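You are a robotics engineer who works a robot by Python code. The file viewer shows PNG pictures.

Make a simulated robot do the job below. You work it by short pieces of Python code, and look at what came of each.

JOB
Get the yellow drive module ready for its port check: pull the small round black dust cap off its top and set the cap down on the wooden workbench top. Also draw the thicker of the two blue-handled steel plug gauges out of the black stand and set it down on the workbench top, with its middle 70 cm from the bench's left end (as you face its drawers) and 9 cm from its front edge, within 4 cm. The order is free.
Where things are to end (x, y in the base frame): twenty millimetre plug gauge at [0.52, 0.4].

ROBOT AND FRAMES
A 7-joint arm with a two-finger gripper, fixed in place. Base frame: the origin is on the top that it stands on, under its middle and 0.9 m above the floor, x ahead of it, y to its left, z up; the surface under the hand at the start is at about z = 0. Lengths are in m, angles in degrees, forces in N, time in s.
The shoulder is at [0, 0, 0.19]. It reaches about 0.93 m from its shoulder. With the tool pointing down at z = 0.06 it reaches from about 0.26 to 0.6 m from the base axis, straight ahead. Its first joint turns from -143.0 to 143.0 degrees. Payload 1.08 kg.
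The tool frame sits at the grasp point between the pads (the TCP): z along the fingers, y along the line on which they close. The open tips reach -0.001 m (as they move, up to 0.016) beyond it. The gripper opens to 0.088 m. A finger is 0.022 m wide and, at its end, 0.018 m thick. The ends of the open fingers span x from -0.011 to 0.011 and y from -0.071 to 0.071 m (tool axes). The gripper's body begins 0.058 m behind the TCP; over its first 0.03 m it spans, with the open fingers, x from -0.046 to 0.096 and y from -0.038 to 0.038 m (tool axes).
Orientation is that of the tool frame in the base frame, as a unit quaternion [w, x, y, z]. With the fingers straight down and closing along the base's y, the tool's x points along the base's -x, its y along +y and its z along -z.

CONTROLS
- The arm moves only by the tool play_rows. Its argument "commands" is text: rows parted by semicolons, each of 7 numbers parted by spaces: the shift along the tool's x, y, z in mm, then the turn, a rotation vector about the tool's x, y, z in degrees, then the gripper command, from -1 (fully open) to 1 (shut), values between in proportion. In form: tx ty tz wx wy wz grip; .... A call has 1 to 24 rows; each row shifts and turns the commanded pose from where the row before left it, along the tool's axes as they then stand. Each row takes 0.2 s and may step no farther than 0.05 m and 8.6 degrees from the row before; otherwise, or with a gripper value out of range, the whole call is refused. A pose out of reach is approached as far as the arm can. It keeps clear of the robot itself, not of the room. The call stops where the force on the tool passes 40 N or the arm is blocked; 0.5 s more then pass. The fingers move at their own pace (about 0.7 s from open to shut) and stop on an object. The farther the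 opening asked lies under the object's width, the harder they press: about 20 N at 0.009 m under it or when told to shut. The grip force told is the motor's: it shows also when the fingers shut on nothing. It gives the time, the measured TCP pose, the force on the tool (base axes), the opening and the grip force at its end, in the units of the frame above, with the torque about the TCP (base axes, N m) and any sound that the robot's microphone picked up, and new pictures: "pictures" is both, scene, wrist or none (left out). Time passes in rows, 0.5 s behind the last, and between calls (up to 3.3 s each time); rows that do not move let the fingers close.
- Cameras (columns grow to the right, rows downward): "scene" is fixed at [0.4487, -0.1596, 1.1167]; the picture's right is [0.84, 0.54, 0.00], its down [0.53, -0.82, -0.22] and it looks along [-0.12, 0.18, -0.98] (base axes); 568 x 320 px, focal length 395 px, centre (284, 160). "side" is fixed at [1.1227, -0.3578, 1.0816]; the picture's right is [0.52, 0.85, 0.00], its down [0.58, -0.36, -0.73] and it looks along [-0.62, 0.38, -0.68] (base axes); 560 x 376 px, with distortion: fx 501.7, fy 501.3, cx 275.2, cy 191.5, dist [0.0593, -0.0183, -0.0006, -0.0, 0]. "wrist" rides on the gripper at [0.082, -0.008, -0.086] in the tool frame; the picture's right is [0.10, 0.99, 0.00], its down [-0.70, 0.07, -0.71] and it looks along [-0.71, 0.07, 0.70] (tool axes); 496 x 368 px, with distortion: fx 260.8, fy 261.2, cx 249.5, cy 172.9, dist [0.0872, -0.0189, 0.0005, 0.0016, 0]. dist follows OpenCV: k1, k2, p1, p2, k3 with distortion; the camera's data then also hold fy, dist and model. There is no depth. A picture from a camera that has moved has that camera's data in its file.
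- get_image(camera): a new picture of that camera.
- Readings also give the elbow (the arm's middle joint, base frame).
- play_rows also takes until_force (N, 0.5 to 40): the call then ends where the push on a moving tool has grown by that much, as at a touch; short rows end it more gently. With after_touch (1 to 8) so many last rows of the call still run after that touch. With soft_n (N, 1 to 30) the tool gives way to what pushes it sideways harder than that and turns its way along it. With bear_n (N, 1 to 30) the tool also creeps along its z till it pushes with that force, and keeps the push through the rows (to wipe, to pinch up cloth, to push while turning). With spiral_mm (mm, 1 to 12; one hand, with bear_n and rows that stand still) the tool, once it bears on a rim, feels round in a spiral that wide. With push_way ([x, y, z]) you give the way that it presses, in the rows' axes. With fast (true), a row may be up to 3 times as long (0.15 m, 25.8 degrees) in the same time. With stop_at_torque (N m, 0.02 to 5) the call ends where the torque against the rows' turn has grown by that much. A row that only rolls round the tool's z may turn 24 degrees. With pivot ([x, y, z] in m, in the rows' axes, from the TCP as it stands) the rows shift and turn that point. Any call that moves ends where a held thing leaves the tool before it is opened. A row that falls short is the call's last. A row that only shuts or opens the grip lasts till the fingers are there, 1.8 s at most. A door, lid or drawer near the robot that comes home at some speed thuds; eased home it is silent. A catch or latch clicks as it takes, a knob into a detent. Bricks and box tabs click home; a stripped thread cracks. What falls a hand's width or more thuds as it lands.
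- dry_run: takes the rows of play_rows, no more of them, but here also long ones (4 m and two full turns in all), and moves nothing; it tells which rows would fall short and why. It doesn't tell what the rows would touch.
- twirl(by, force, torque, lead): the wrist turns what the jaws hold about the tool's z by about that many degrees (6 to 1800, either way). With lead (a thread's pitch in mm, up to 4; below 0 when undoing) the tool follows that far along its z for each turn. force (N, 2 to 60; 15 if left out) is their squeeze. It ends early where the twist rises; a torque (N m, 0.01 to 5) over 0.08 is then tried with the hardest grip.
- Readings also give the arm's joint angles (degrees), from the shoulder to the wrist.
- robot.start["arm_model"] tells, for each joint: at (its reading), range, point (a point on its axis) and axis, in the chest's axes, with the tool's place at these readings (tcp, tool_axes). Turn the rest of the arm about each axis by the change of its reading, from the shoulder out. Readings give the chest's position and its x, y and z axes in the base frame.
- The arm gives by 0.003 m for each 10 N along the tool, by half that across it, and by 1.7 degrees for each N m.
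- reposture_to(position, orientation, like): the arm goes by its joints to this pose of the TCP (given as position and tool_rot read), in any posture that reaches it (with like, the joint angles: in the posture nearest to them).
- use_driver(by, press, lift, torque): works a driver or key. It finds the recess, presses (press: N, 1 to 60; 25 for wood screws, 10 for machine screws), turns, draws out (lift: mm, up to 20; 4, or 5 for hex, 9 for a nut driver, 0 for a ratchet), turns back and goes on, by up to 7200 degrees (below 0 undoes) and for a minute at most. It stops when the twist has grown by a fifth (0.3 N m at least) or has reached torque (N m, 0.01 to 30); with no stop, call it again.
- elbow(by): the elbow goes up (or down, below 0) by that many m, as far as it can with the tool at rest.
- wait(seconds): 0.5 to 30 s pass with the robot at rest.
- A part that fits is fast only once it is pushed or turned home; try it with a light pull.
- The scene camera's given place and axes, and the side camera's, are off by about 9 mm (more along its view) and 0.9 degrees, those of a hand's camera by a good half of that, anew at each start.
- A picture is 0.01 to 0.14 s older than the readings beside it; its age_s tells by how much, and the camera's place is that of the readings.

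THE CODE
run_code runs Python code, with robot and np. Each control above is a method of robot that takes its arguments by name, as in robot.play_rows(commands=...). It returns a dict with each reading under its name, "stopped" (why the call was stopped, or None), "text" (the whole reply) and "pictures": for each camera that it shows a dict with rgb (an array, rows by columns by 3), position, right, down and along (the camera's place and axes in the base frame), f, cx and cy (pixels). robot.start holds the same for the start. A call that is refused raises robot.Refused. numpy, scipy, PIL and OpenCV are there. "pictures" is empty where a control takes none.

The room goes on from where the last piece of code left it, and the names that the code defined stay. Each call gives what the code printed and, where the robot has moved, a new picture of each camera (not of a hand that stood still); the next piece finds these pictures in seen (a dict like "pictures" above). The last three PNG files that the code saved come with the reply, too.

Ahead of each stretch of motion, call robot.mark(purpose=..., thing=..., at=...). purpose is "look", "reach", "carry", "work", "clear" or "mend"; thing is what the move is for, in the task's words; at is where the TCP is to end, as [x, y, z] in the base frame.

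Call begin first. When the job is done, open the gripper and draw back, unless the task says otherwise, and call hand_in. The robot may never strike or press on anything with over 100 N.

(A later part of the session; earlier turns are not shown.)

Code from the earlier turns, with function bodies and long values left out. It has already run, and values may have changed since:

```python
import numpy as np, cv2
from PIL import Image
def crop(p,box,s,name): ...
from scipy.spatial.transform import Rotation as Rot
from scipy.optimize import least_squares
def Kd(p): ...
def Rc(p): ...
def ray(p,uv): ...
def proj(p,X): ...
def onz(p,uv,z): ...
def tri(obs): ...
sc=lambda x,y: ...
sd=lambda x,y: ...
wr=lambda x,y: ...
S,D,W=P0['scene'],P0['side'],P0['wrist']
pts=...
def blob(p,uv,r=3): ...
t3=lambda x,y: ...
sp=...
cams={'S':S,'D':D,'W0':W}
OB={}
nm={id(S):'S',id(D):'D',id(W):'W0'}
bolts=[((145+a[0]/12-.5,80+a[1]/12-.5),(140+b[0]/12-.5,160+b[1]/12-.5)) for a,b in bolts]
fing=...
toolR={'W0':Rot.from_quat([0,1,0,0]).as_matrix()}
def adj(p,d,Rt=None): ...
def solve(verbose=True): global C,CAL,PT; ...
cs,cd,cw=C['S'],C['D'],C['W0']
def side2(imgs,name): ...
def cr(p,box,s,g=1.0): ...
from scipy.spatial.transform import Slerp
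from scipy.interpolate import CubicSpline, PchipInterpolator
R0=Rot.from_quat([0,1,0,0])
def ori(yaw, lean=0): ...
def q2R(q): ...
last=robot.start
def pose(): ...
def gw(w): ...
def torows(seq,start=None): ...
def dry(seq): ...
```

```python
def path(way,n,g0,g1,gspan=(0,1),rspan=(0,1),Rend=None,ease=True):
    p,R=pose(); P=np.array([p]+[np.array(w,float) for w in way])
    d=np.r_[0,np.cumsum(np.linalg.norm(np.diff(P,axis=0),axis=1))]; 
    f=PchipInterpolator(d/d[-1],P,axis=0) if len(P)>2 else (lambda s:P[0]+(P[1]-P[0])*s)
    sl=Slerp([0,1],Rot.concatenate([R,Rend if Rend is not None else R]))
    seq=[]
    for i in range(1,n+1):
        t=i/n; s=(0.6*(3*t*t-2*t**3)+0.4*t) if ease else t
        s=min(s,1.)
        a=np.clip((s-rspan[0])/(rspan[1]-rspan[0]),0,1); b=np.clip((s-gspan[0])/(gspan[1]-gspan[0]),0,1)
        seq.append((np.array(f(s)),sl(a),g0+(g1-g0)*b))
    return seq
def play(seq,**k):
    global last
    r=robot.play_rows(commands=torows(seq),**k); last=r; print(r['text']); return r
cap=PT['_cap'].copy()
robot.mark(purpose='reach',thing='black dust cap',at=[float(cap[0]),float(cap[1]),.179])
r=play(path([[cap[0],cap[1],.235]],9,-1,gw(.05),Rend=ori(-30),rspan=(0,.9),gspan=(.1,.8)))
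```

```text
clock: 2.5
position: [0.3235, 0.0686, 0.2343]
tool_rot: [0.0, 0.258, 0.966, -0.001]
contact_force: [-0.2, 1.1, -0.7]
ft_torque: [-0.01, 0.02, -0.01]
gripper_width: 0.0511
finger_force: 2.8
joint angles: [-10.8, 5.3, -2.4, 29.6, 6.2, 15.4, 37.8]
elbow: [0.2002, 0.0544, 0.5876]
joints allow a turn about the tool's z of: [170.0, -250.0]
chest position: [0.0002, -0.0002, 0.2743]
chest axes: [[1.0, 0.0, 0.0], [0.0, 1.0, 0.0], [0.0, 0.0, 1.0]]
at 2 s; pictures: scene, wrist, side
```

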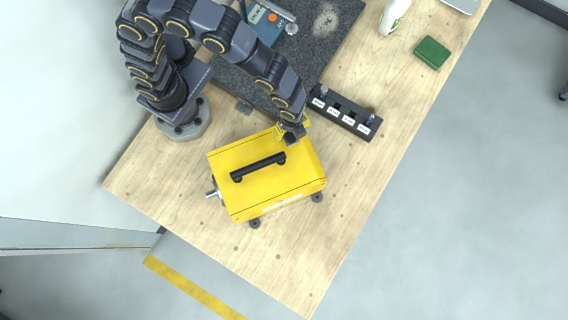

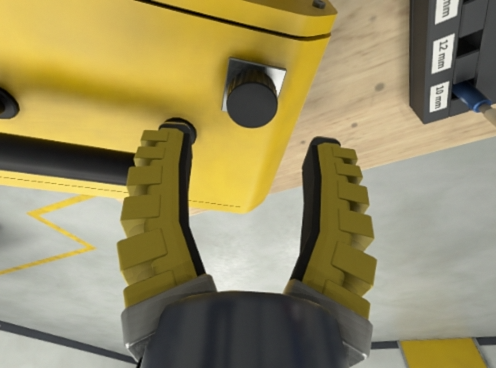

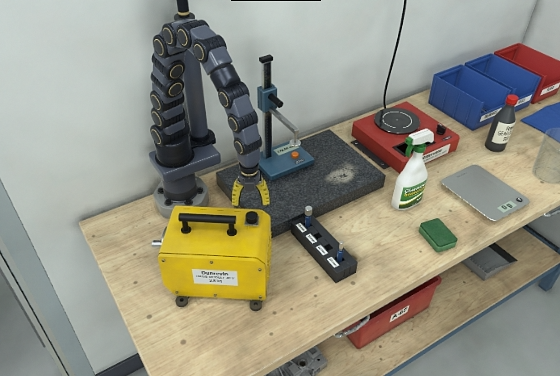

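```python
W1=seen['wrist'];cams['W1']=W1;toolR['W1']=pose()[1].as_matrix()
cw1=adj(W1,CAL[12:18],toolR['W1'])
def circ(c,r,z,n=60): return [[c[0]+r*np.cos(a),c[1]+r*np.sin(a),z] for a in np.linspace(0,2*np.pi,n)]
from PIL import ImageDraw
def over(p,cam,box,s,lines,g=1.):
    im=cr(p,box,s,g);d=ImageDraw.Draw(im)
    for L in lines:
        uv=np.atleast_2d(proj(cam,L));q=[((u+.5-box[0])*s,(v+.5-box[1])*s) for u,v in uv]
        d.line(q,fill=(255,0,0),width=1)
    return im
over(W1,cw1,(200,40,310,150),8,[circ(cap,.015,.180),circ(cap,.015,.164)],.6).save('a.png')
cr(seen['side'],(215,160,295,240),10,.8).save('b.png')
print(proj(cw1,cap), proj(cw1,pose()[0]+[0,0,-.013]))
```

```text
[254.4489 106.3064] [252.101  150.1412]
at 2 s; pictures: a.png, b.png
```

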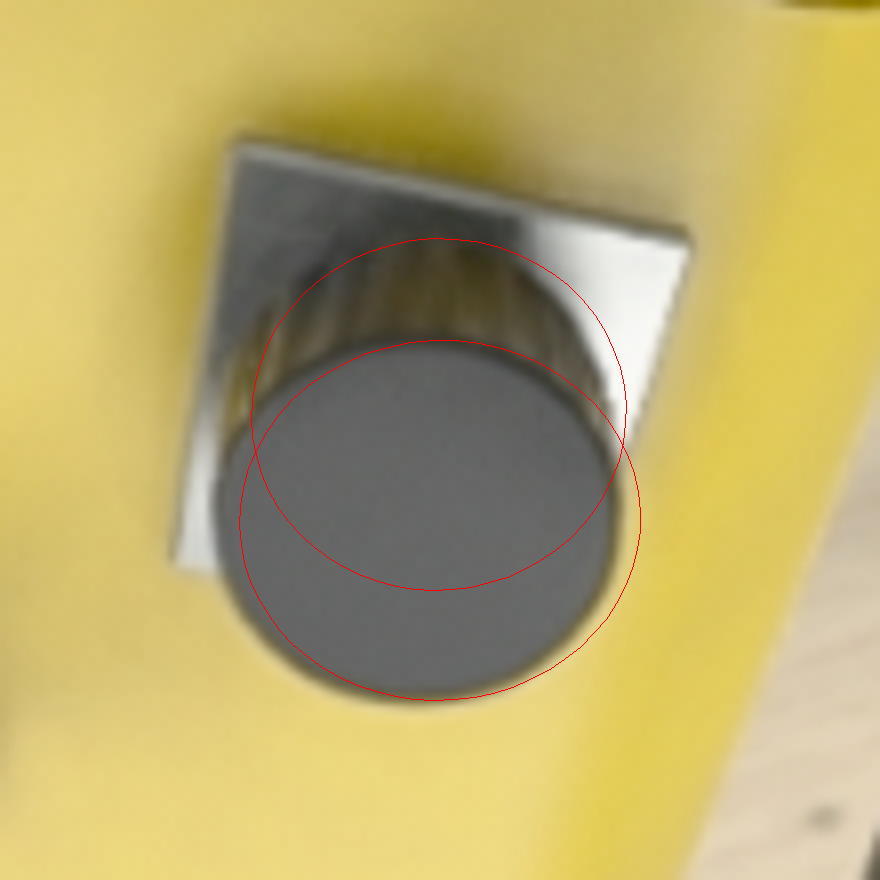

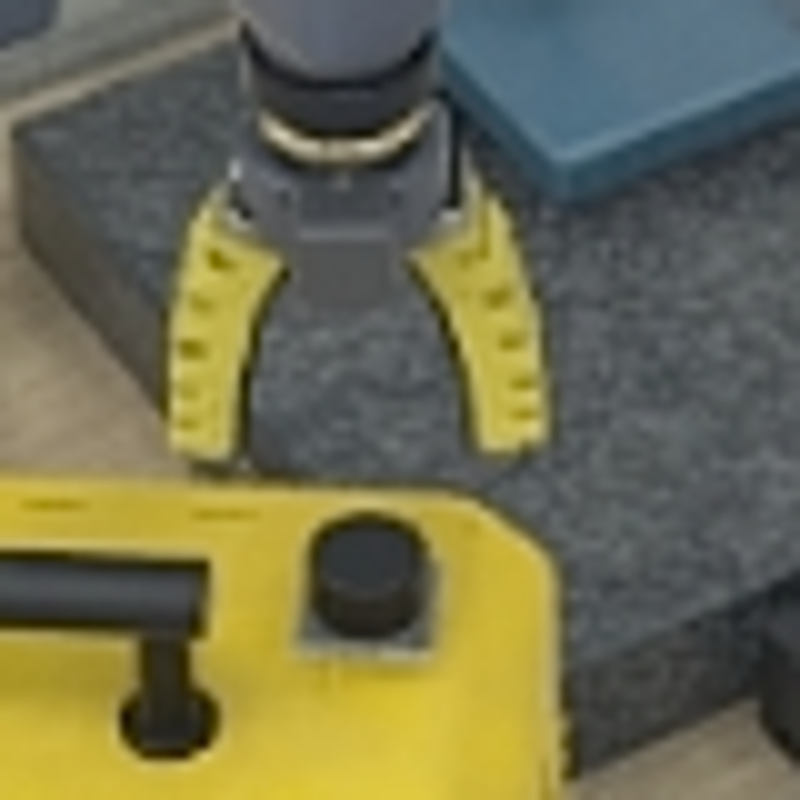

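```python
OB['_cap'].append(('W1',(200+418/8-.5,40+519/8-.5)));solve(False);cap=PT['_cap'].copy();print(cap)
tgt=[cap[0],cap[1],.179]
seq=path([tgt],5,gw(.05),gw(.05),Rend=ori(-30))
seq+=[(seq[-1][0],seq[-1][1],1.0)]
r=play(seq)
```

```text
[0.3239 0.0698 0.1795]
clock: 4.4
position: [0.3236, 0.0707, 0.181]
tool_rot: [0.0, 0.26, 0.966, 0.0]
contact_force: [-0.4, -4.9, 3.5]
ft_torque: [-0.06, -0.05, -0.06]
gripper_width: 0.0239
finger_force: 22.2
joint angles: [-11.5, 7.6, -2.0, 30.9, 6.7, 11.2, 37.6]
elbow: [0.234, 0.0621, 0.5563]
joints allow a turn about the tool's z of: [170.0, -250.0]
chest position: [0.0002, -0.0002, 0.2743]
chest axes: [[1.0, 0.0, 0.0], [0.0, 1.0, 0.0], [0.0, 0.0, 1.0]]
at 4 s; pictures: scene, wrist, side
```

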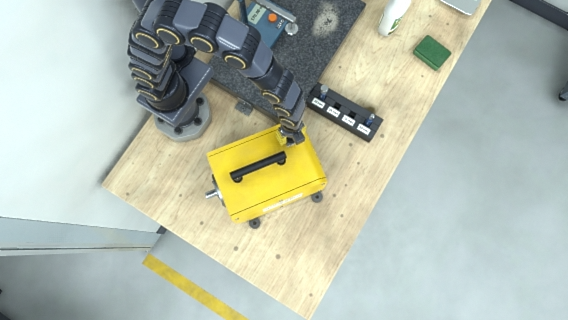

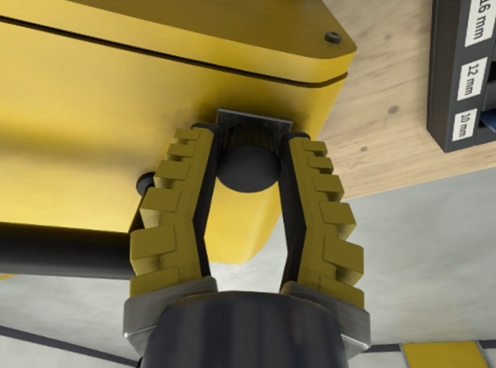

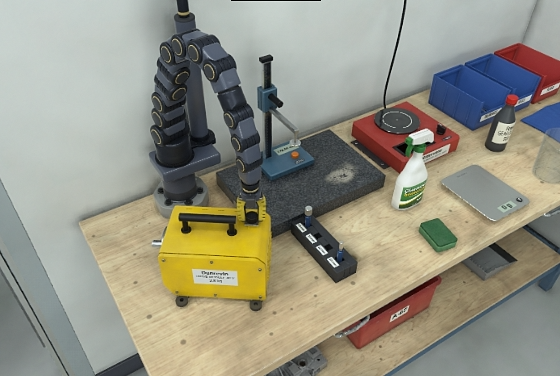

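```python
W2=seen['wrist']; P2=pose()
robot.mark(purpose='work',thing='black dust cap',at=[.3236,.0688,.215])
R=ori(-30)
seq=[([.3236,.0692,.183],R,1),([.3236,.0688,.187],R,1),([.3236,.0688,.192],R,1),([.3236,.0688,.198],R,1),([.3236,.0688,.206],R,1),([.3236,.0688,.215],R,1)]
r=play(seq,until_force=18)
```

```text
clock: 6.8
position: [0.3266, 0.0693, 0.2138]
tool_rot: [-0.001, 0.26, 0.966, 0.002]
contact_force: [-0.4, 0.7, 0.4]
ft_torque: [0.01, 0.01, 0.01]
gripper_width: 0.0232
finger_force: 21.9
joint angles: [-10.8, 6.1, -2.2, 30.0, 6.6, 13.9, 37.3]
elbow: [0.2137, 0.0535, 0.5738]
joints allow a turn about the tool's z of: [170.0, -250.0]
chest position: [0.0002, -0.0002, 0.2743]
chest axes: [[1.0, 0.0, 0.0], [0.0, 1.0, 0.0], [0.0, 0.0, 1.0]]
heard: pop
at 7 s; pictures: scene, wrist, side
```

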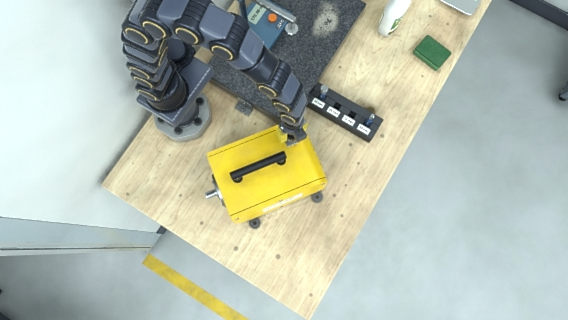

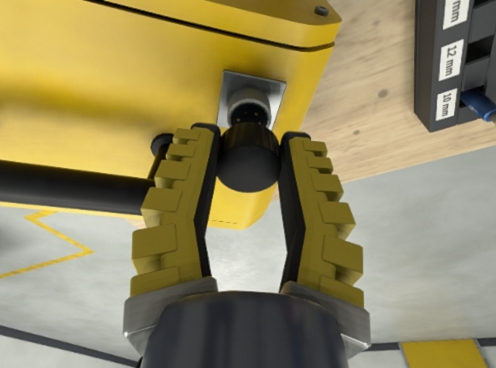

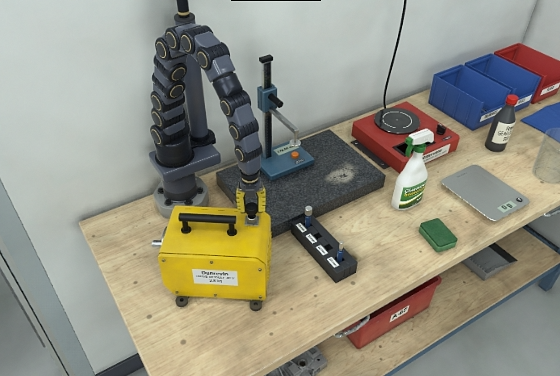

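```python
cs,cd=C['S'],C['D']
u=np.array([.593,.805,0])
for a,b in [((686,660),(630,470)),((535,345),(605,200))]:
    X,e=tri([(cs,sc(*a)),(cd,sd(*b))]);print(X,e,(X-cap)@u)
dst=np.array([.50,.145,0])
robot.mark(purpose='carry',thing='black dust cap',at=[.50,.145,.017])
seq=path([[.39,.10,.215],[.475,.137,.165],[.50,.145,.08],[.50,.145,.028]],13,1,1,Rend=ori(-5),rspan=(0.05,.7))
for s in seq: print(s[0])
print(robot.dry_run(commands=torows(seq))['text'])
r=play(seq)
```

```text
[0.4602 0.0259 0.154 ] [3.4, 3.4] 0.045586840868157584
[0.3117 0.1109 0.1701] [6.4, 6.4] 0.025894934015624867
[0.3387 0.0753 0.2143]
[0.3558 0.0837 0.2148]
[0.3766 0.0937 0.215 ]
[0.4001 0.1046 0.2141]
[0.4277 0.1171 0.2044]
[0.4547 0.1289 0.1868]
[0.4743 0.1368 0.166 ]
[0.4869 0.1409 0.1411]
[0.4962 0.1438 0.111 ]
[0.5    0.145  0.0829]
[0.5    0.145  0.0598]
[0.5    0.145  0.0411]
[0.5   0.145 0.028]
every row is in reach
clock: 9.9
position: [0.4973, 0.1467, 0.0289]
tool_rot: [0.002, 0.043, 0.999, 0.0]
contact_force: [0.3, 0.3, 0.4]
ft_torque: [0.0, -0.01, -0.02]
gripper_width: 0.0232
finger_force: 21.8
joint angles: [-13.1, 24.5, -2.6, 14.2, 1.8, 16.5, 21.8]
elbow: [0.3728, 0.106, 0.375]
joints allow a turn about the tool's z of: [150.0, -210.0]
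chest position: [0.0002, -0.0002, 0.2743]
chest axes: [[1.0, 0.0, 0.0], [0.0, 1.0, 0.0], [0.0, 0.0, 1.0]]
at 10 s; pictures: scene, wrist, side
```

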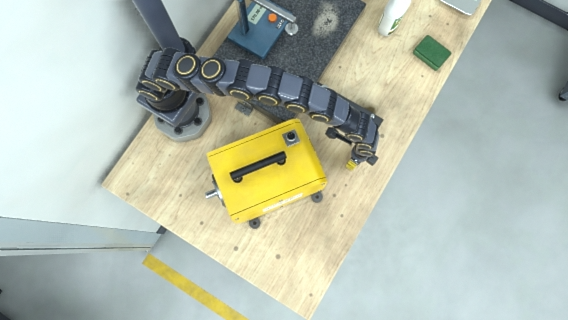

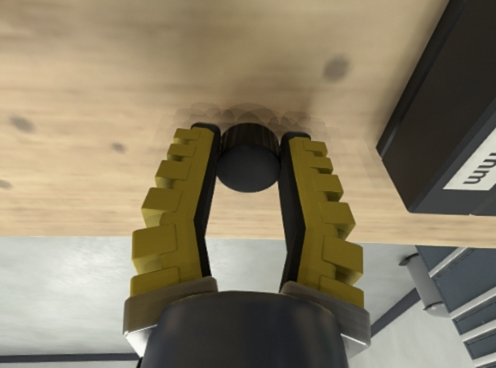

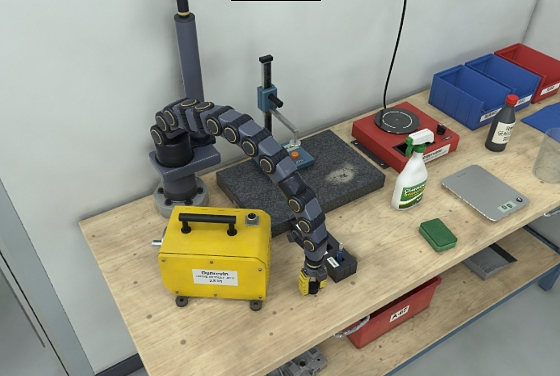

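```python
p,R=pose()
seq=[([p[0],p[1],z],R,1) for z in (.024,.020,.018,.016,.014,.012)]
r=play(seq,until_force=3)
```

```text
clock: 11.3
position: [0.4969, 0.1458, 0.017]
tool_rot: [0.002, 0.043, 0.999, 0.0]
contact_force: [0.0, 0.5, 0.7]
ft_torque: [0.0, 0.02, 0.02]
gripper_width: 0.0232
finger_force: 22.2
joint angles: [-13.0, 25.1, -2.6, 14.1, 1.7, 16.1, 21.9]
elbow: [0.3745, 0.1033, 0.3673]
joints allow a turn about the tool's z of: [170.0, -210.0]
chest position: [0.0002, -0.0002, 0.2743]
chest axes: [[1.0, 0.0, 0.0], [0.0, 1.0, 0.0], [0.0, 0.0, 1.0]]
stopped in row 5: the force on the tool changed by as much as was asked; the commanded pose now lies on the row's line, as far along as the tool got
at 11 s; pictures: scene, wrist, side
```

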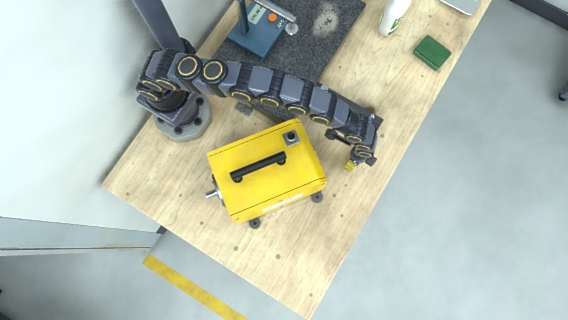

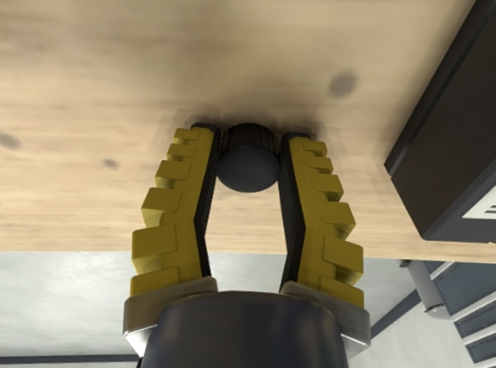

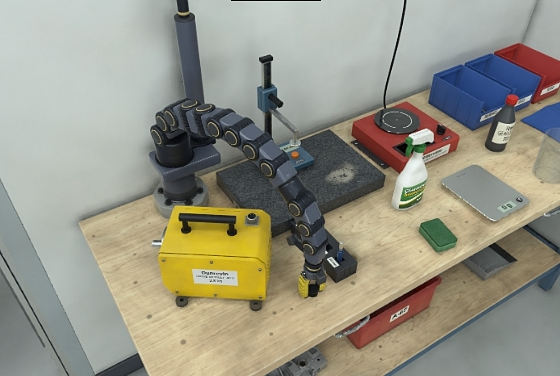

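```python
p,R=pose()
g20=PT['_g20'].copy();print(g20)
RG=ori(37.5,18);dz=RG.apply([0,0,1])
G=np.array([g20[0],g20[1],.088]);pre=G-.065*dz
robot.mark(purpose='clear',thing='black dust cap',at=[float(p[0]),float(p[1]),.06])
go=gw(.046)
play([(p,R,go),(p+[0,0,.012],R,go),(p+[0,0,.04],R,go)])
robot.mark(purpose='reach',thing='twenty millimetre plug gauge',at=[float(v) for v in G])
seq=path([[.488,.152,.125],[.43,.19,.18],[.35,.228,.178],pre],12,go,go,Rend=RG,rspan=(.15,.95))
print(robot.dry_run(commands=torows(seq))['text'])
r=play(seq)
```

```text
[0.3237 0.248  0.1149]
clock: 12.6
position: [0.4965, 0.145, 0.0571]
tool_rot: [0.002, 0.043, 0.999, 0.0]
contact_force: [0.5, 0.1, -0.2]
ft_torque: [0.0, 0.0, 0.02]
gripper_width: 0.0482
finger_force: 2.6
joint angles: [-13.2, 23.1, -2.6, 14.8, 2.3, 17.0, 21.4]
elbow: [0.3662, 0.1085, 0.3982]
joints allow a turn about the tool's z of: [150.0, -190.0]
chest position: [0.0002, -0.0002, 0.2743]
chest axes: [[1.0, 0.0, 0.0], [0.0, 1.0, 0.0], [0.0, 0.0, 1.0]]
every row is in reach
clock: 15.4
position: [0.3095, 0.2378, 0.1492]
tool_rot: [0.148, -0.317, 0.936, 0.05]
contact_force: [-0.1, 0.3, -0.2]
ft_torque: [0.0, 0.0, -0.01]
gripper_width: 0.0482
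finger_force: 3.4
joint angles: [-37.4, 9.5, -0.2, 32.4, 4.0, 1.3, -3.7]
elbow: [0.2025, 0.1576, 0.5214]
joints allow a turn about the tool's z of: [240.0, -240.0]
chest position: [0.0002, -0.0002, 0.2743]
chest axes: [[1.0, 0.0, 0.0], [0.0, 1.0, 0.0], [0.0, 0.0, 1.0]]
at 15 s; pictures: scene, wrist, side
```

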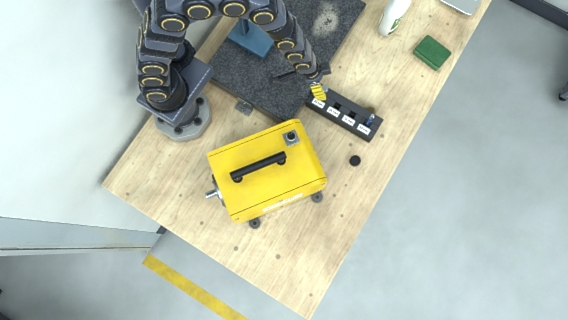

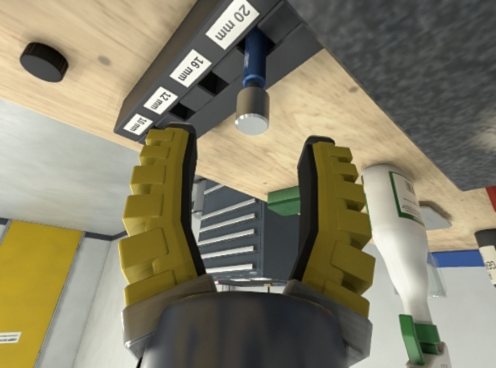

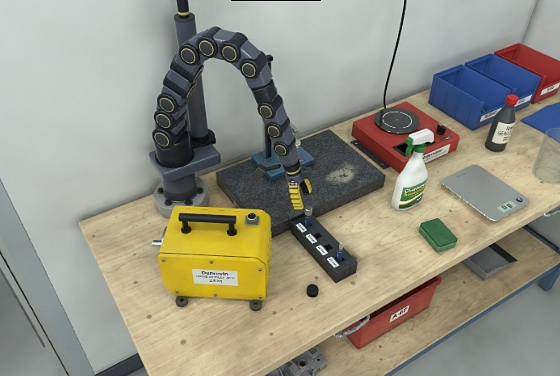

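```python
W3=seen['wrist'];cams['W3']=W3;toolR['W3']=pose()[1].as_matrix()
cw3=adj(W3,CAL[12:18],toolR['W3'])
over(W3,cw3,(200,10,310,150),7,[circ(g20,.010,.115),circ(g20,.010,.095),circ(g20,.008,.088),circ(g20,.008,.045)],.6).save('a.png')
```

```text
at 15 s; pictures: a.png
```

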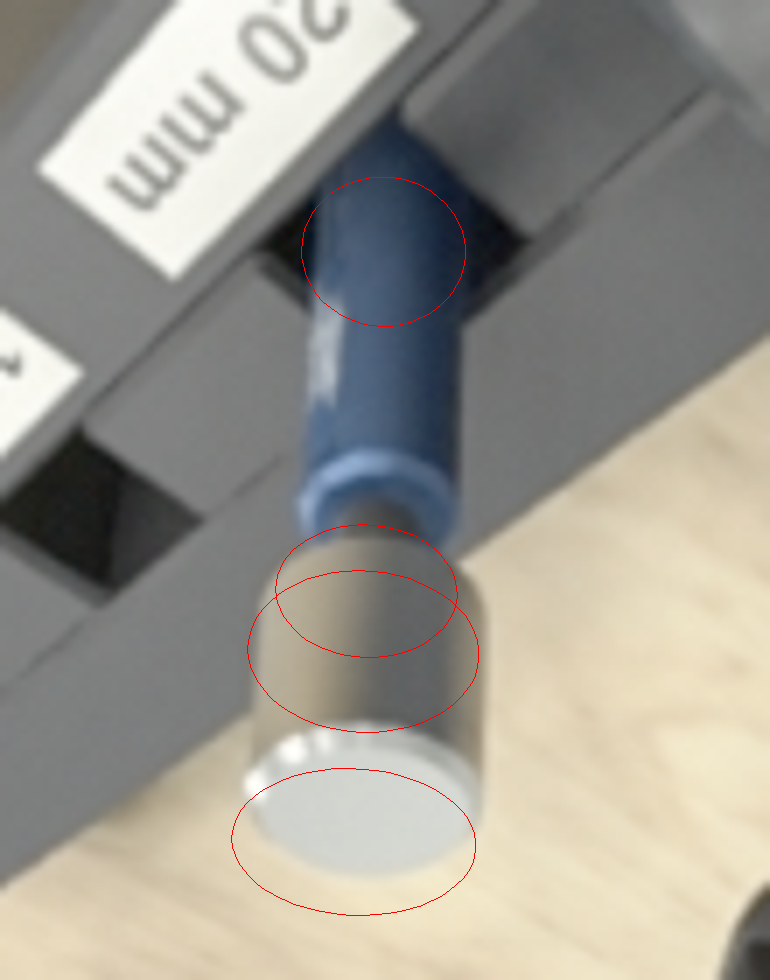

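```python
w3=lambda x,y:(200+x/7-.5,10+y/7-.5)
OB['_g20']=[('S',(305+311/16-.5,75+213/16-.5)),('D',(288+(970-640)/16-.5,195+212/16-.5)),('W3',w3(364,806))]
OB['_hole16'].append(('W3',w3(97,515)))
OB['_hole20']=[('W3',w3(394,240)),('D',(288+(958-640)/16-.5,195+478/16-.5)),('S',(305+283/16-.5,75+355/16-.5))]
OB['s0'].append(('W3',blob(W3,(104,61),6)))
solve()
g20=PT['_g20'].copy();cw3=C['W3']
over(W3,cw3,(200,10,310,150),7,[circ(g20,.010,g20[2]),circ(g20,.010,g20[2]-.02),circ(g20,.0075,g20[2]-.031),circ(g20,.0075,.045)],.6).save('a.png')
```

```text
cost 8.937351667678994 172
[ 0.8401 -5.5779  2.7028] [-0.3842 -0.3579 -0.7867]
[-0.8035  4.3907 -1.251 ] [ 0.2436  0.5346 -0.2785]
[-0.6888  0.4087  1.7128] [ 0.4717  0.0063 -0.2477]
[ 0.0598 -2.109   0.0495  0.0716  0.0143]
s0 [0.4637 0.1829 0.0002] [0.1, 0.1, 0.0, 0.1]
s1 [ 0.5102  0.1468 -0.    ] [0.0, 0.0, 0.0]
s2 [ 0.5111  0.072  -0.0001] [0.0, 0.1, 0.1]
s3 [0.4979 0.0291 0.    ] [0.1, 0.1]
s4 [0.5282 0.2552 0.    ] [0.0, 0.0]
s5 [ 0.3146  0.378  -0.    ] [0.1, 0.1]
s6 [ 0.5446 -0.009  -0.0001] [0.1, 0.1, 0.1]
s7 [ 0.4518 -0.1987  0.    ] [0.1, 0.1]
s8 [ 0.341  -0.2413  0.    ] [0.0, 0.0]
s9 [ 0.2217 -0.2339 -0.    ] [0.1, 0.1]
s10 [ 0.1268 -0.2013  0.    ] [0.0, 0.0]
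s11 [-0.0029 -0.2774 -0.    ] [0.1, 0.1]
s13 [ 0.4694  0.6773 -0.    ] [0.1, 0.1]
scorner [-0.0816 -0.2948 -0.    ] [0.2, 0.2]
_cap [0.3245 0.0691 0.1797] [0.2, 0.1, 0.1]
_g20 [0.3234 0.2483 0.1118] [0.2, 0.2, 0.0]
_g10 [0.4727 0.249  0.1092] [0.5, 0.5, 0.5]
_hole16 [0.3729 0.2489 0.0442] [0.4, 0.6, 0.4, 0.2]
_hole12 [0.4226 0.2481 0.0451] [0.2, 0.1, 0.1]
_foot1 [ 0.3486 -0.1558  0.0148] [0.1, 0.1]
_foot2 [ 0.4588 -0.0023  0.0143] [0.1, 0.1]
_hole20 [0.3237 0.2489 0.0438] [0.1, 0.3, 0.2]
at 15 s; pictures: a.png
```

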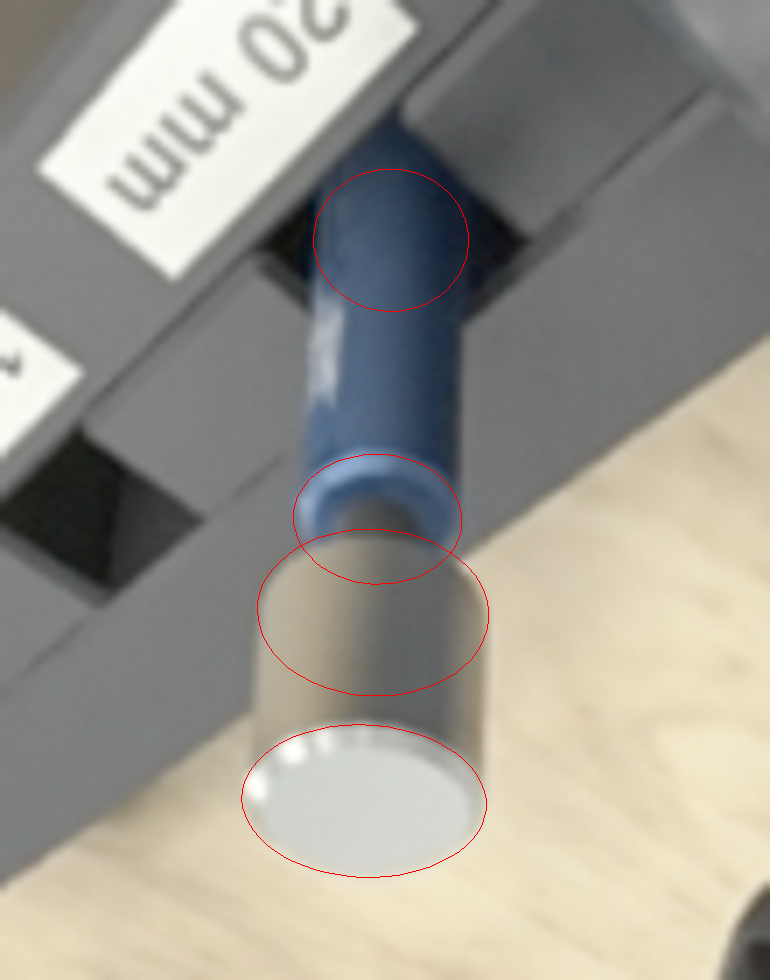

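```python
for L in ([(260,245),(400,115),(528,242)],[(0,515),(82,428),(203,520),(105,603)]):
    Q=np.array([onz(cw3,w3(*q),.044) for q in L]);print(Q[:,:2],np.linalg.norm(np.diff(Q,axis=0),axis=1))
for psi,al in[(37.5,-60),(37.5,-70),(60,-65),(75,-70),(90,-70)]:
    Rg=ori(psi,al);d=Rg.apply([0,0,1]);Gp=np.array([g20[0],g20[1],.072])-.008*d
    print(psi,al)
    dry([(Gp-.05*d+[0,0,.06],Rg,0),(Gp-.04*d,Rg,0),(Gp,Rg,0),(Gp+[0,0,.06],Rg,0),([.50,.40,.12],ori(37.5,al+88),0),([.51,.40,.02],ori(20,al+88),0)])
Sx,Dx=adj(seen['scene'],CAL[:6]),adj(seen['side'],CAL[6:12])
print(robot.start['arm_model'])
```

```text
[[0.3332 0.2398]
 [0.3143 0.2405]
 [0.3146 0.2582]] [0.0189 0.0177]
[[0.381  0.2409]
 [0.3639 0.2404]
 [0.3646 0.2579]
 [0.3837 0.2579]] [0.0171 0.0176 0.0191]
37.5 -60
would fall short: row 1, 2, 3, 4, 5 (row 1: joint 6 at its end (1 is at the shoulder); short by 0.021 m and 23.0 degrees; another posture of the arm reaches the last pose)
37.5 -70
would fall short: row 1, 2, 3, 4, 5 (row 1: joint 6 at its end (1 is at the shoulder); short by 0.027 m and 32.0 degrees; another posture of the arm reaches the last pose)
60 -65
would fall short: row 1, 2, 3, 4, 5 (row 1: joint 6 at its end (1 is at the shoulder); short by 0.024 m and 25.0 degrees; another posture of the arm reaches the last pose)
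75 -70
would fall short: row 1, 2, 3, 4, 5 (row 1: joint 6 at its end (1 is at the shoulder); short by 0.022 m and 28.0 degrees; another posture of the arm reaches the last pose)
90 -70
would fall short: row 1, 2, 3, 4, 5 (row 1: joint 6 at its end (1 is at the shoulder); short by 0.017 m and 22.0 degrees; another posture of the arm reaches the last pose)
{'at': [-18.8, 3.06, 0.36, 16.32, -0.74, 35.18, 18.5], 'range': [[-141.0, 141.0], [-24.0, 37.0], [-36.0, 36.0], [-17.0, 37.0], [-164.0, 164.0], [-39.0, 39.0], [-172.0, 172.0]], 'point': [[0.0, 0.0, -0.085], [0.0085, 0.0029, 0.1118], [0.0255, 0.0083, 0.2224], [0.1381, 0.044, 0.3997], [0.1893, 0.0612, 0.4148], [0.319, 0.1045, 0.3645], [0.319, 0.1045, 0.3045]], 'axis': [[0.0, 0.0, -1.0], [-0.967, 2.8399, 0.0], [1.8691, 0.6364, -0.3187], [-1.2816, 3.7888, 0.0501], [0.9137, 0.3055, 0.2679], [-0.9514, 2.8452, 0.0], [0.0, 0.0, -1.0]], 'slides': [False, False, False, False, False, False, False], 'tcp': [0.319, 0.1045, 0.1896], 'tool_axes': [[-1.0, 0.0001, 0.0], [0.0001, 1.0, 0.0], [0.0, 0.0, -1.0]]}
at 15 s; pictures: scene, wrist, side
```

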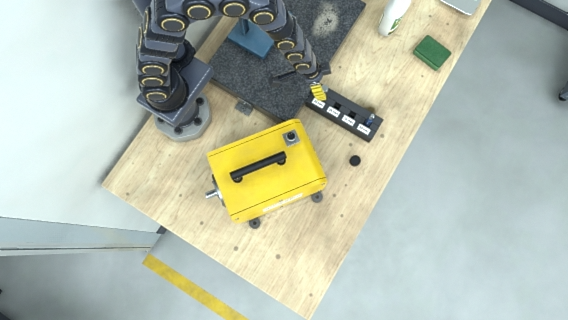

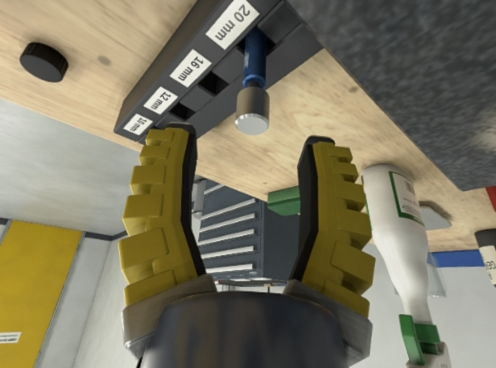

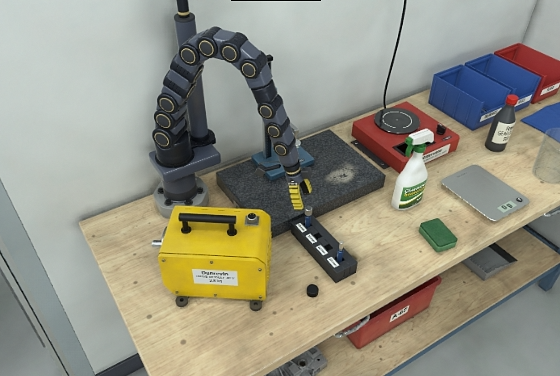

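```python
cs,cd=C['S'],C['D']
print('granite',tri([(cs,t3(1097,10)),(cd,t3(1155,526))]))
# gripper bounding box and camera in start pictures
p0=np.array(robot.start['position'])
def T(p,R,L): return [p+R.apply(x) for x in L]
box=[[.096,0,-.058],[.096,0,-.088],[-.046,0,-.088],[-.046,0,-.058],[.096,0,-.058]]
camm=[[.082,-.008,-.086],[.082+.02,-.008,-.106]]
p,R=pose()
side2([over(D,cd,(205,30,305,140),7,[T(p0,R0,box),T(p0,R0,camm)],.7),over(seen['scene'],cs,(255,25,355,125),7,[T(p,R,box),T(p,R,camm)],.7)],'a.png')
beta=36
Rg=ori(37.5,beta);d=Rg.apply([0,0,1]);gp=np.array([g20[0],g20[1],.067]);Gp=gp-.008*d
for yaw in(165,180,200):
    Rp=ori(yaw,-(88-beta));dp=Rp.apply([0,0,1])
    sl=Slerp([0,1],Rot.concatenate([Rg,Rp]))
    print(yaw,np.degrees((Rg.inv()*Rp).magnitude()))
    E=np.array([.51,.40,.014])-.008*dp
    dry([(Gp-.04*d,Rg,0),(Gp,Rg,0),(Gp+[0,0,.06],Rg,0),([.36,.28,.17],sl(.25),0),([.41,.32,.17],sl(.5),0),([.46,.36,.15],sl(.75),0),(E+[0,0,.06],Rp,0),(E,Rp,0),(E+[-.03,0,.12],Rp,0)])
```

```text
granite (array([0.2828, 0.5701, 0.0564]), [0.4, 0.4])
165 142.89712879676082
would fall short: row 1 (row 1: joint 4 at its end (1 is at the shoulder); short by 0.014 m and 5.0 degrees; another posture of the arm reaches the last pose)
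180 153.26168745073352
would fall short: row 1 (row 1: joint 4 at its end (1 is at the shoulder); short by 0.014 m and 5.0 degrees; another posture of the arm reaches the last pose)
200 167.43526649377526
would fall short: row 1 (row 1: joint 4 at its end (1 is at the shoulder); short by 0.014 m and 5.0 degrees; another posture of the arm reaches the last pose)
at 15 s; pictures: scene, wrist, side, a.png
```

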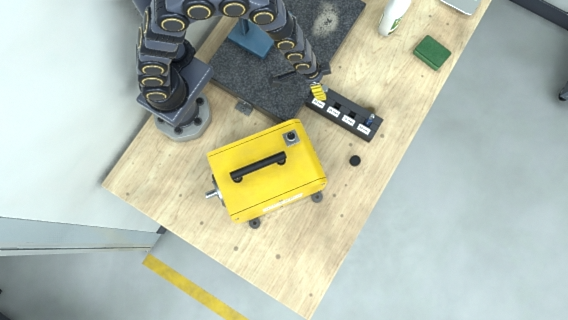

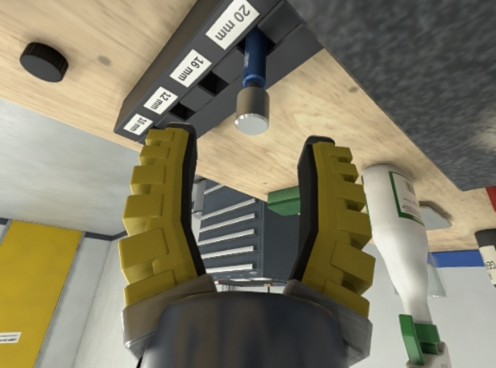

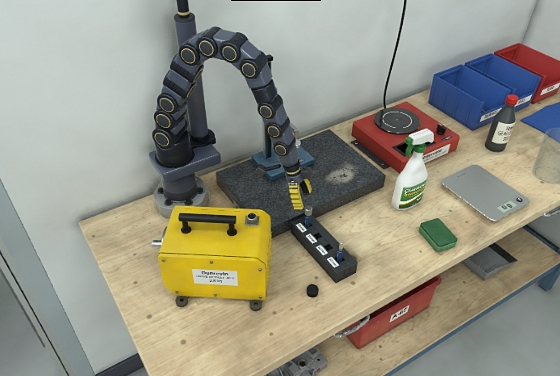

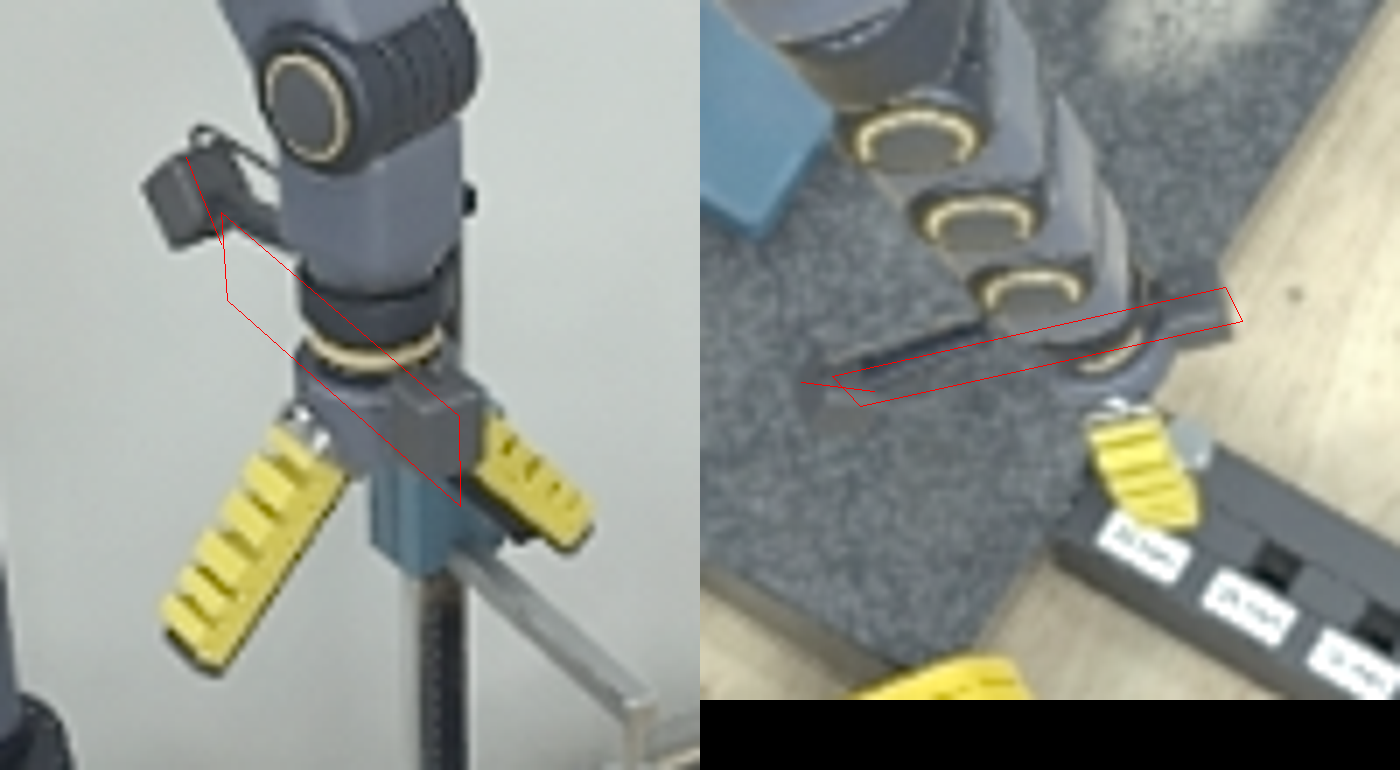

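```python
for beta in(34,36,38,40):
    Rg=ori(37.5,beta);d=Rg.apply([0,0,1]);Gp=gp-.008*d
    seq=path([Gp],7,go,go,Rend=Rg,rspan=(0,.95))
    seq+=[(Gp+[0,0,h],Rg,1) for h in(.01,.02,.03,.04,.05,.06)]
    print(beta,Gp);dry(seq)
```

```text
34 [0.3199 0.2456 0.0736]
every row is in reach
36 [0.3197 0.2454 0.0735]
every row is in reach
38 [0.3195 0.2453 0.0733]
would fall short: row 10 (row 10: joint 4 at its end (1 is at the shoulder); short by 0.011 m and 1.0 degrees; no clear posture reaches the last pose from here; it does with the tool turned by [-9.0, -7.0, -9.0] degrees about the base axes)
40 [0.3194 0.2451 0.0731]
would fall short: row 6, 13 (row 6: joint 4 at its end (1 is at the shoulder); short by 0.008 m and 3.0 degrees; no clear posture reaches the last pose from here; it does with the tool turned by [-13.0, 3.0, -7.0] degrees about the base axes)
at 15 s; pictures: scene, wrist, side
```

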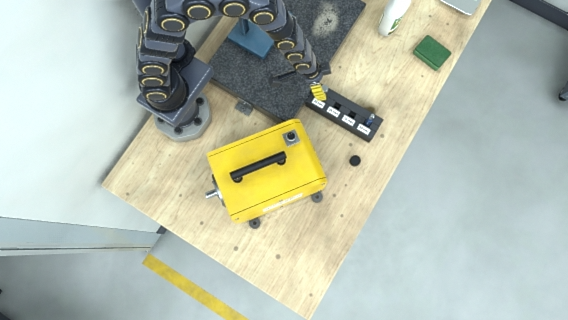

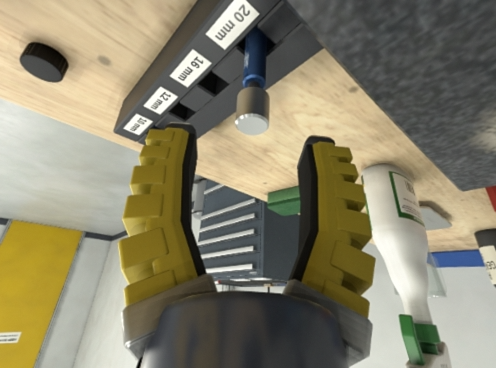

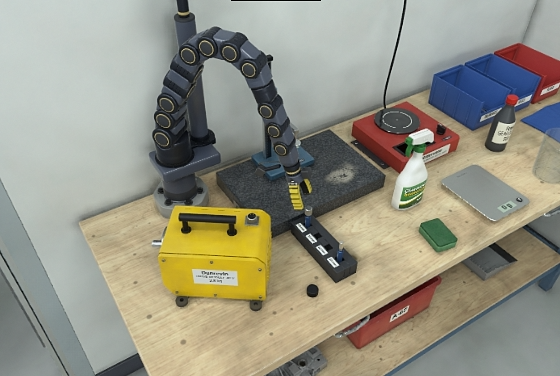

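```python
beta=34
Rg=ori(37.5,beta);d=Rg.apply([0,0,1]);gp=np.array([.3235,.2486,.067]);Gp=gp-.007*d
robot.mark(purpose='reach',thing='twenty millimetre plug gauge',at=[float(v) for v in Gp])
r=play(path([Gp],8,go,gw(.036),Rend=Rg,rspan=(0,.95),gspan=(.5,1)))
p,R=pose();print(Gp,R.inv().apply(gp-p),R.inv().apply([0,0,1]))
```

```text
clock: 17.4
position: [0.3184, 0.2433, 0.0733]
tool_rot: [0.277, -0.31, 0.905, 0.094]
contact_force: [-0.1, 0.0, -0.1]
ft_torque: [0.01, 0.02, 0.01]
gripper_width: 0.0377
finger_force: 3.3
joint angles: [-37.1, 14.7, 2.0, 35.8, 0.8, -13.7, -5.3]
elbow: [0.2367, 0.1684, 0.4344]
joints allow a turn about the tool's z of: [250.0, -250.0]
chest position: [0.0002, -0.0002, 0.2743]
chest axes: [[1.0, 0.0, 0.0], [0.0, 1.0, 0.0], [0.0, 0.0, 1.0]]
[0.3204 0.2462 0.0728] [-0.0025  0.0011  0.0093] [-0.5593 -0.0016 -0.829 ]
at 17 s; pictures: scene, wrist, side
```

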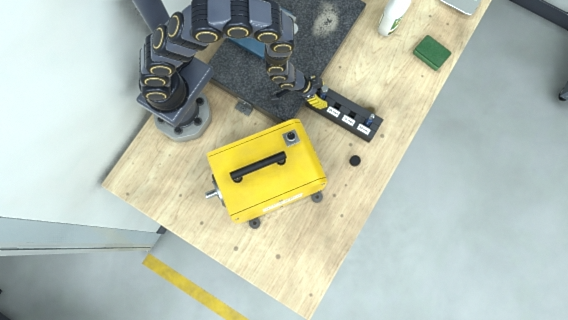

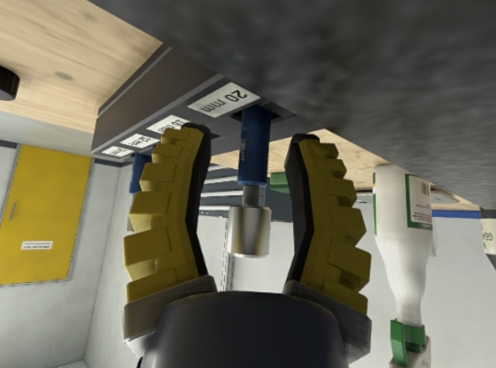

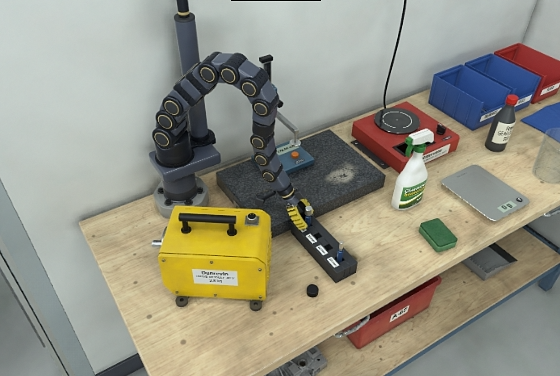

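```python
W4=seen['wrist'];p,R=pose();cw4=adj(W4,CAL[12:18],R.as_matrix())
pad=lambda y:T(p,R,[[.011,y,-.01],[.011,y,.015],[-.011,y,.015],[-.011,y,-.01]])
over(W4,cw4,(170,85,340,275),5,[circ(g20,.010,g20[2]),circ(g20,.010,g20[2]-.02),circ(g20,.007,g20[2]-.031),circ(g20,.007,.044),pad(-.02),pad(.02)],.6).save('a.png')
cr(seen['side'],(270,180,340,250),12,.7).save('b.png')
```

```text
at 17 s; pictures: a.png, b.png
```

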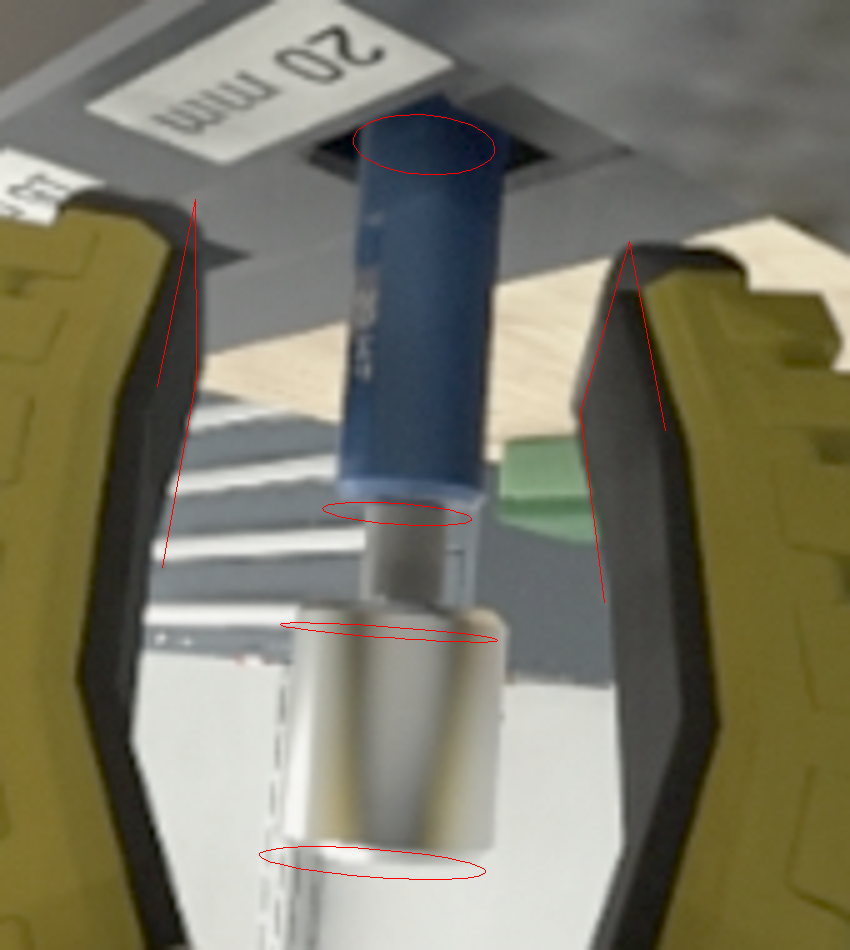

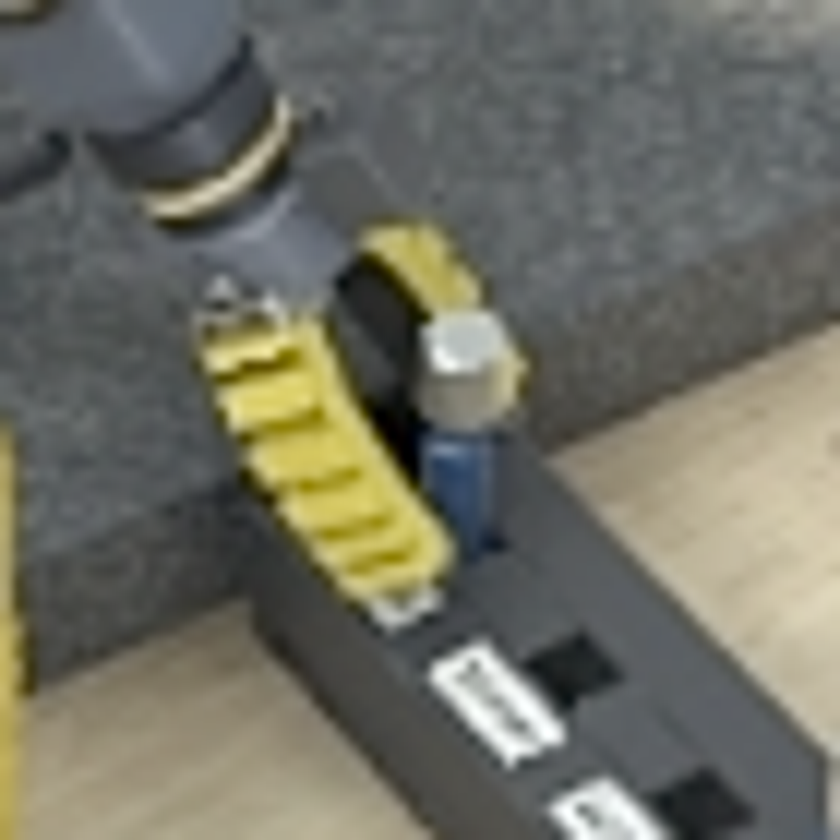

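```python
p,R=pose()
q=p+R.apply([0,.0015,0])+.0015*np.array([.793,.609,0])
r=play([(q,R,gw(.026)),(q,R,1.0)])
```

```text
clock: 18.0
position: [0.3183, 0.2458, 0.0739]
tool_rot: [0.278, -0.311, 0.904, 0.094]
contact_force: [-1.2, -0.1, 4.1]
ft_torque: [0.04, -0.01, 0.01]
gripper_width: 0.0009
finger_force: 22.1
joint angles: [-37.4, 14.6, 2.0, 35.7, 1.0, -13.7, -5.2]
elbow: [0.2383, 0.1711, 0.4366]
joints allow a turn about the tool's z of: [250.0, -250.0]
chest position: [0.0002, -0.0002, 0.2743]
chest axes: [[1.0, 0.0, 0.0], [0.0, 1.0, 0.0], [0.0, 0.0, 1.0]]
at 18 s; pictures: scene, wrist, side
```

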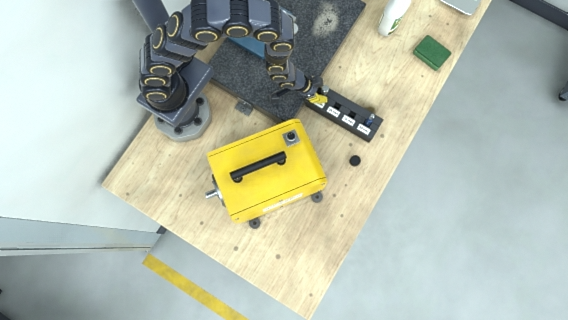

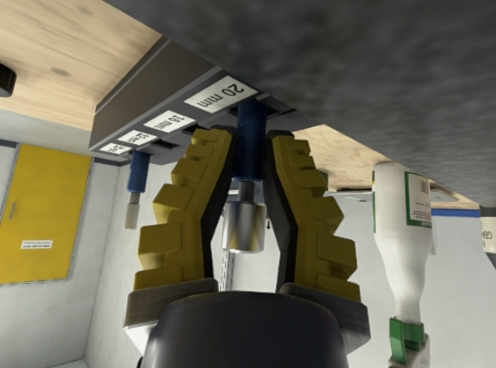

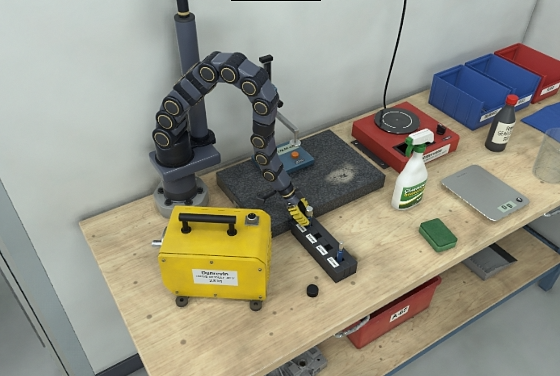

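```python
W5=seen['wrist'];p,R=pose();cw5=adj(W5,CAL[12:18],R.as_matrix())
over(W5,cw5,(170,85,340,275),5,[pad(-.007),pad(.007)],.6).save('a.png')
cr(seen['side'],(270,180,340,250),12,.7).save('b.png')
```

```text
at 18 s; pictures: a.png, b.png
```

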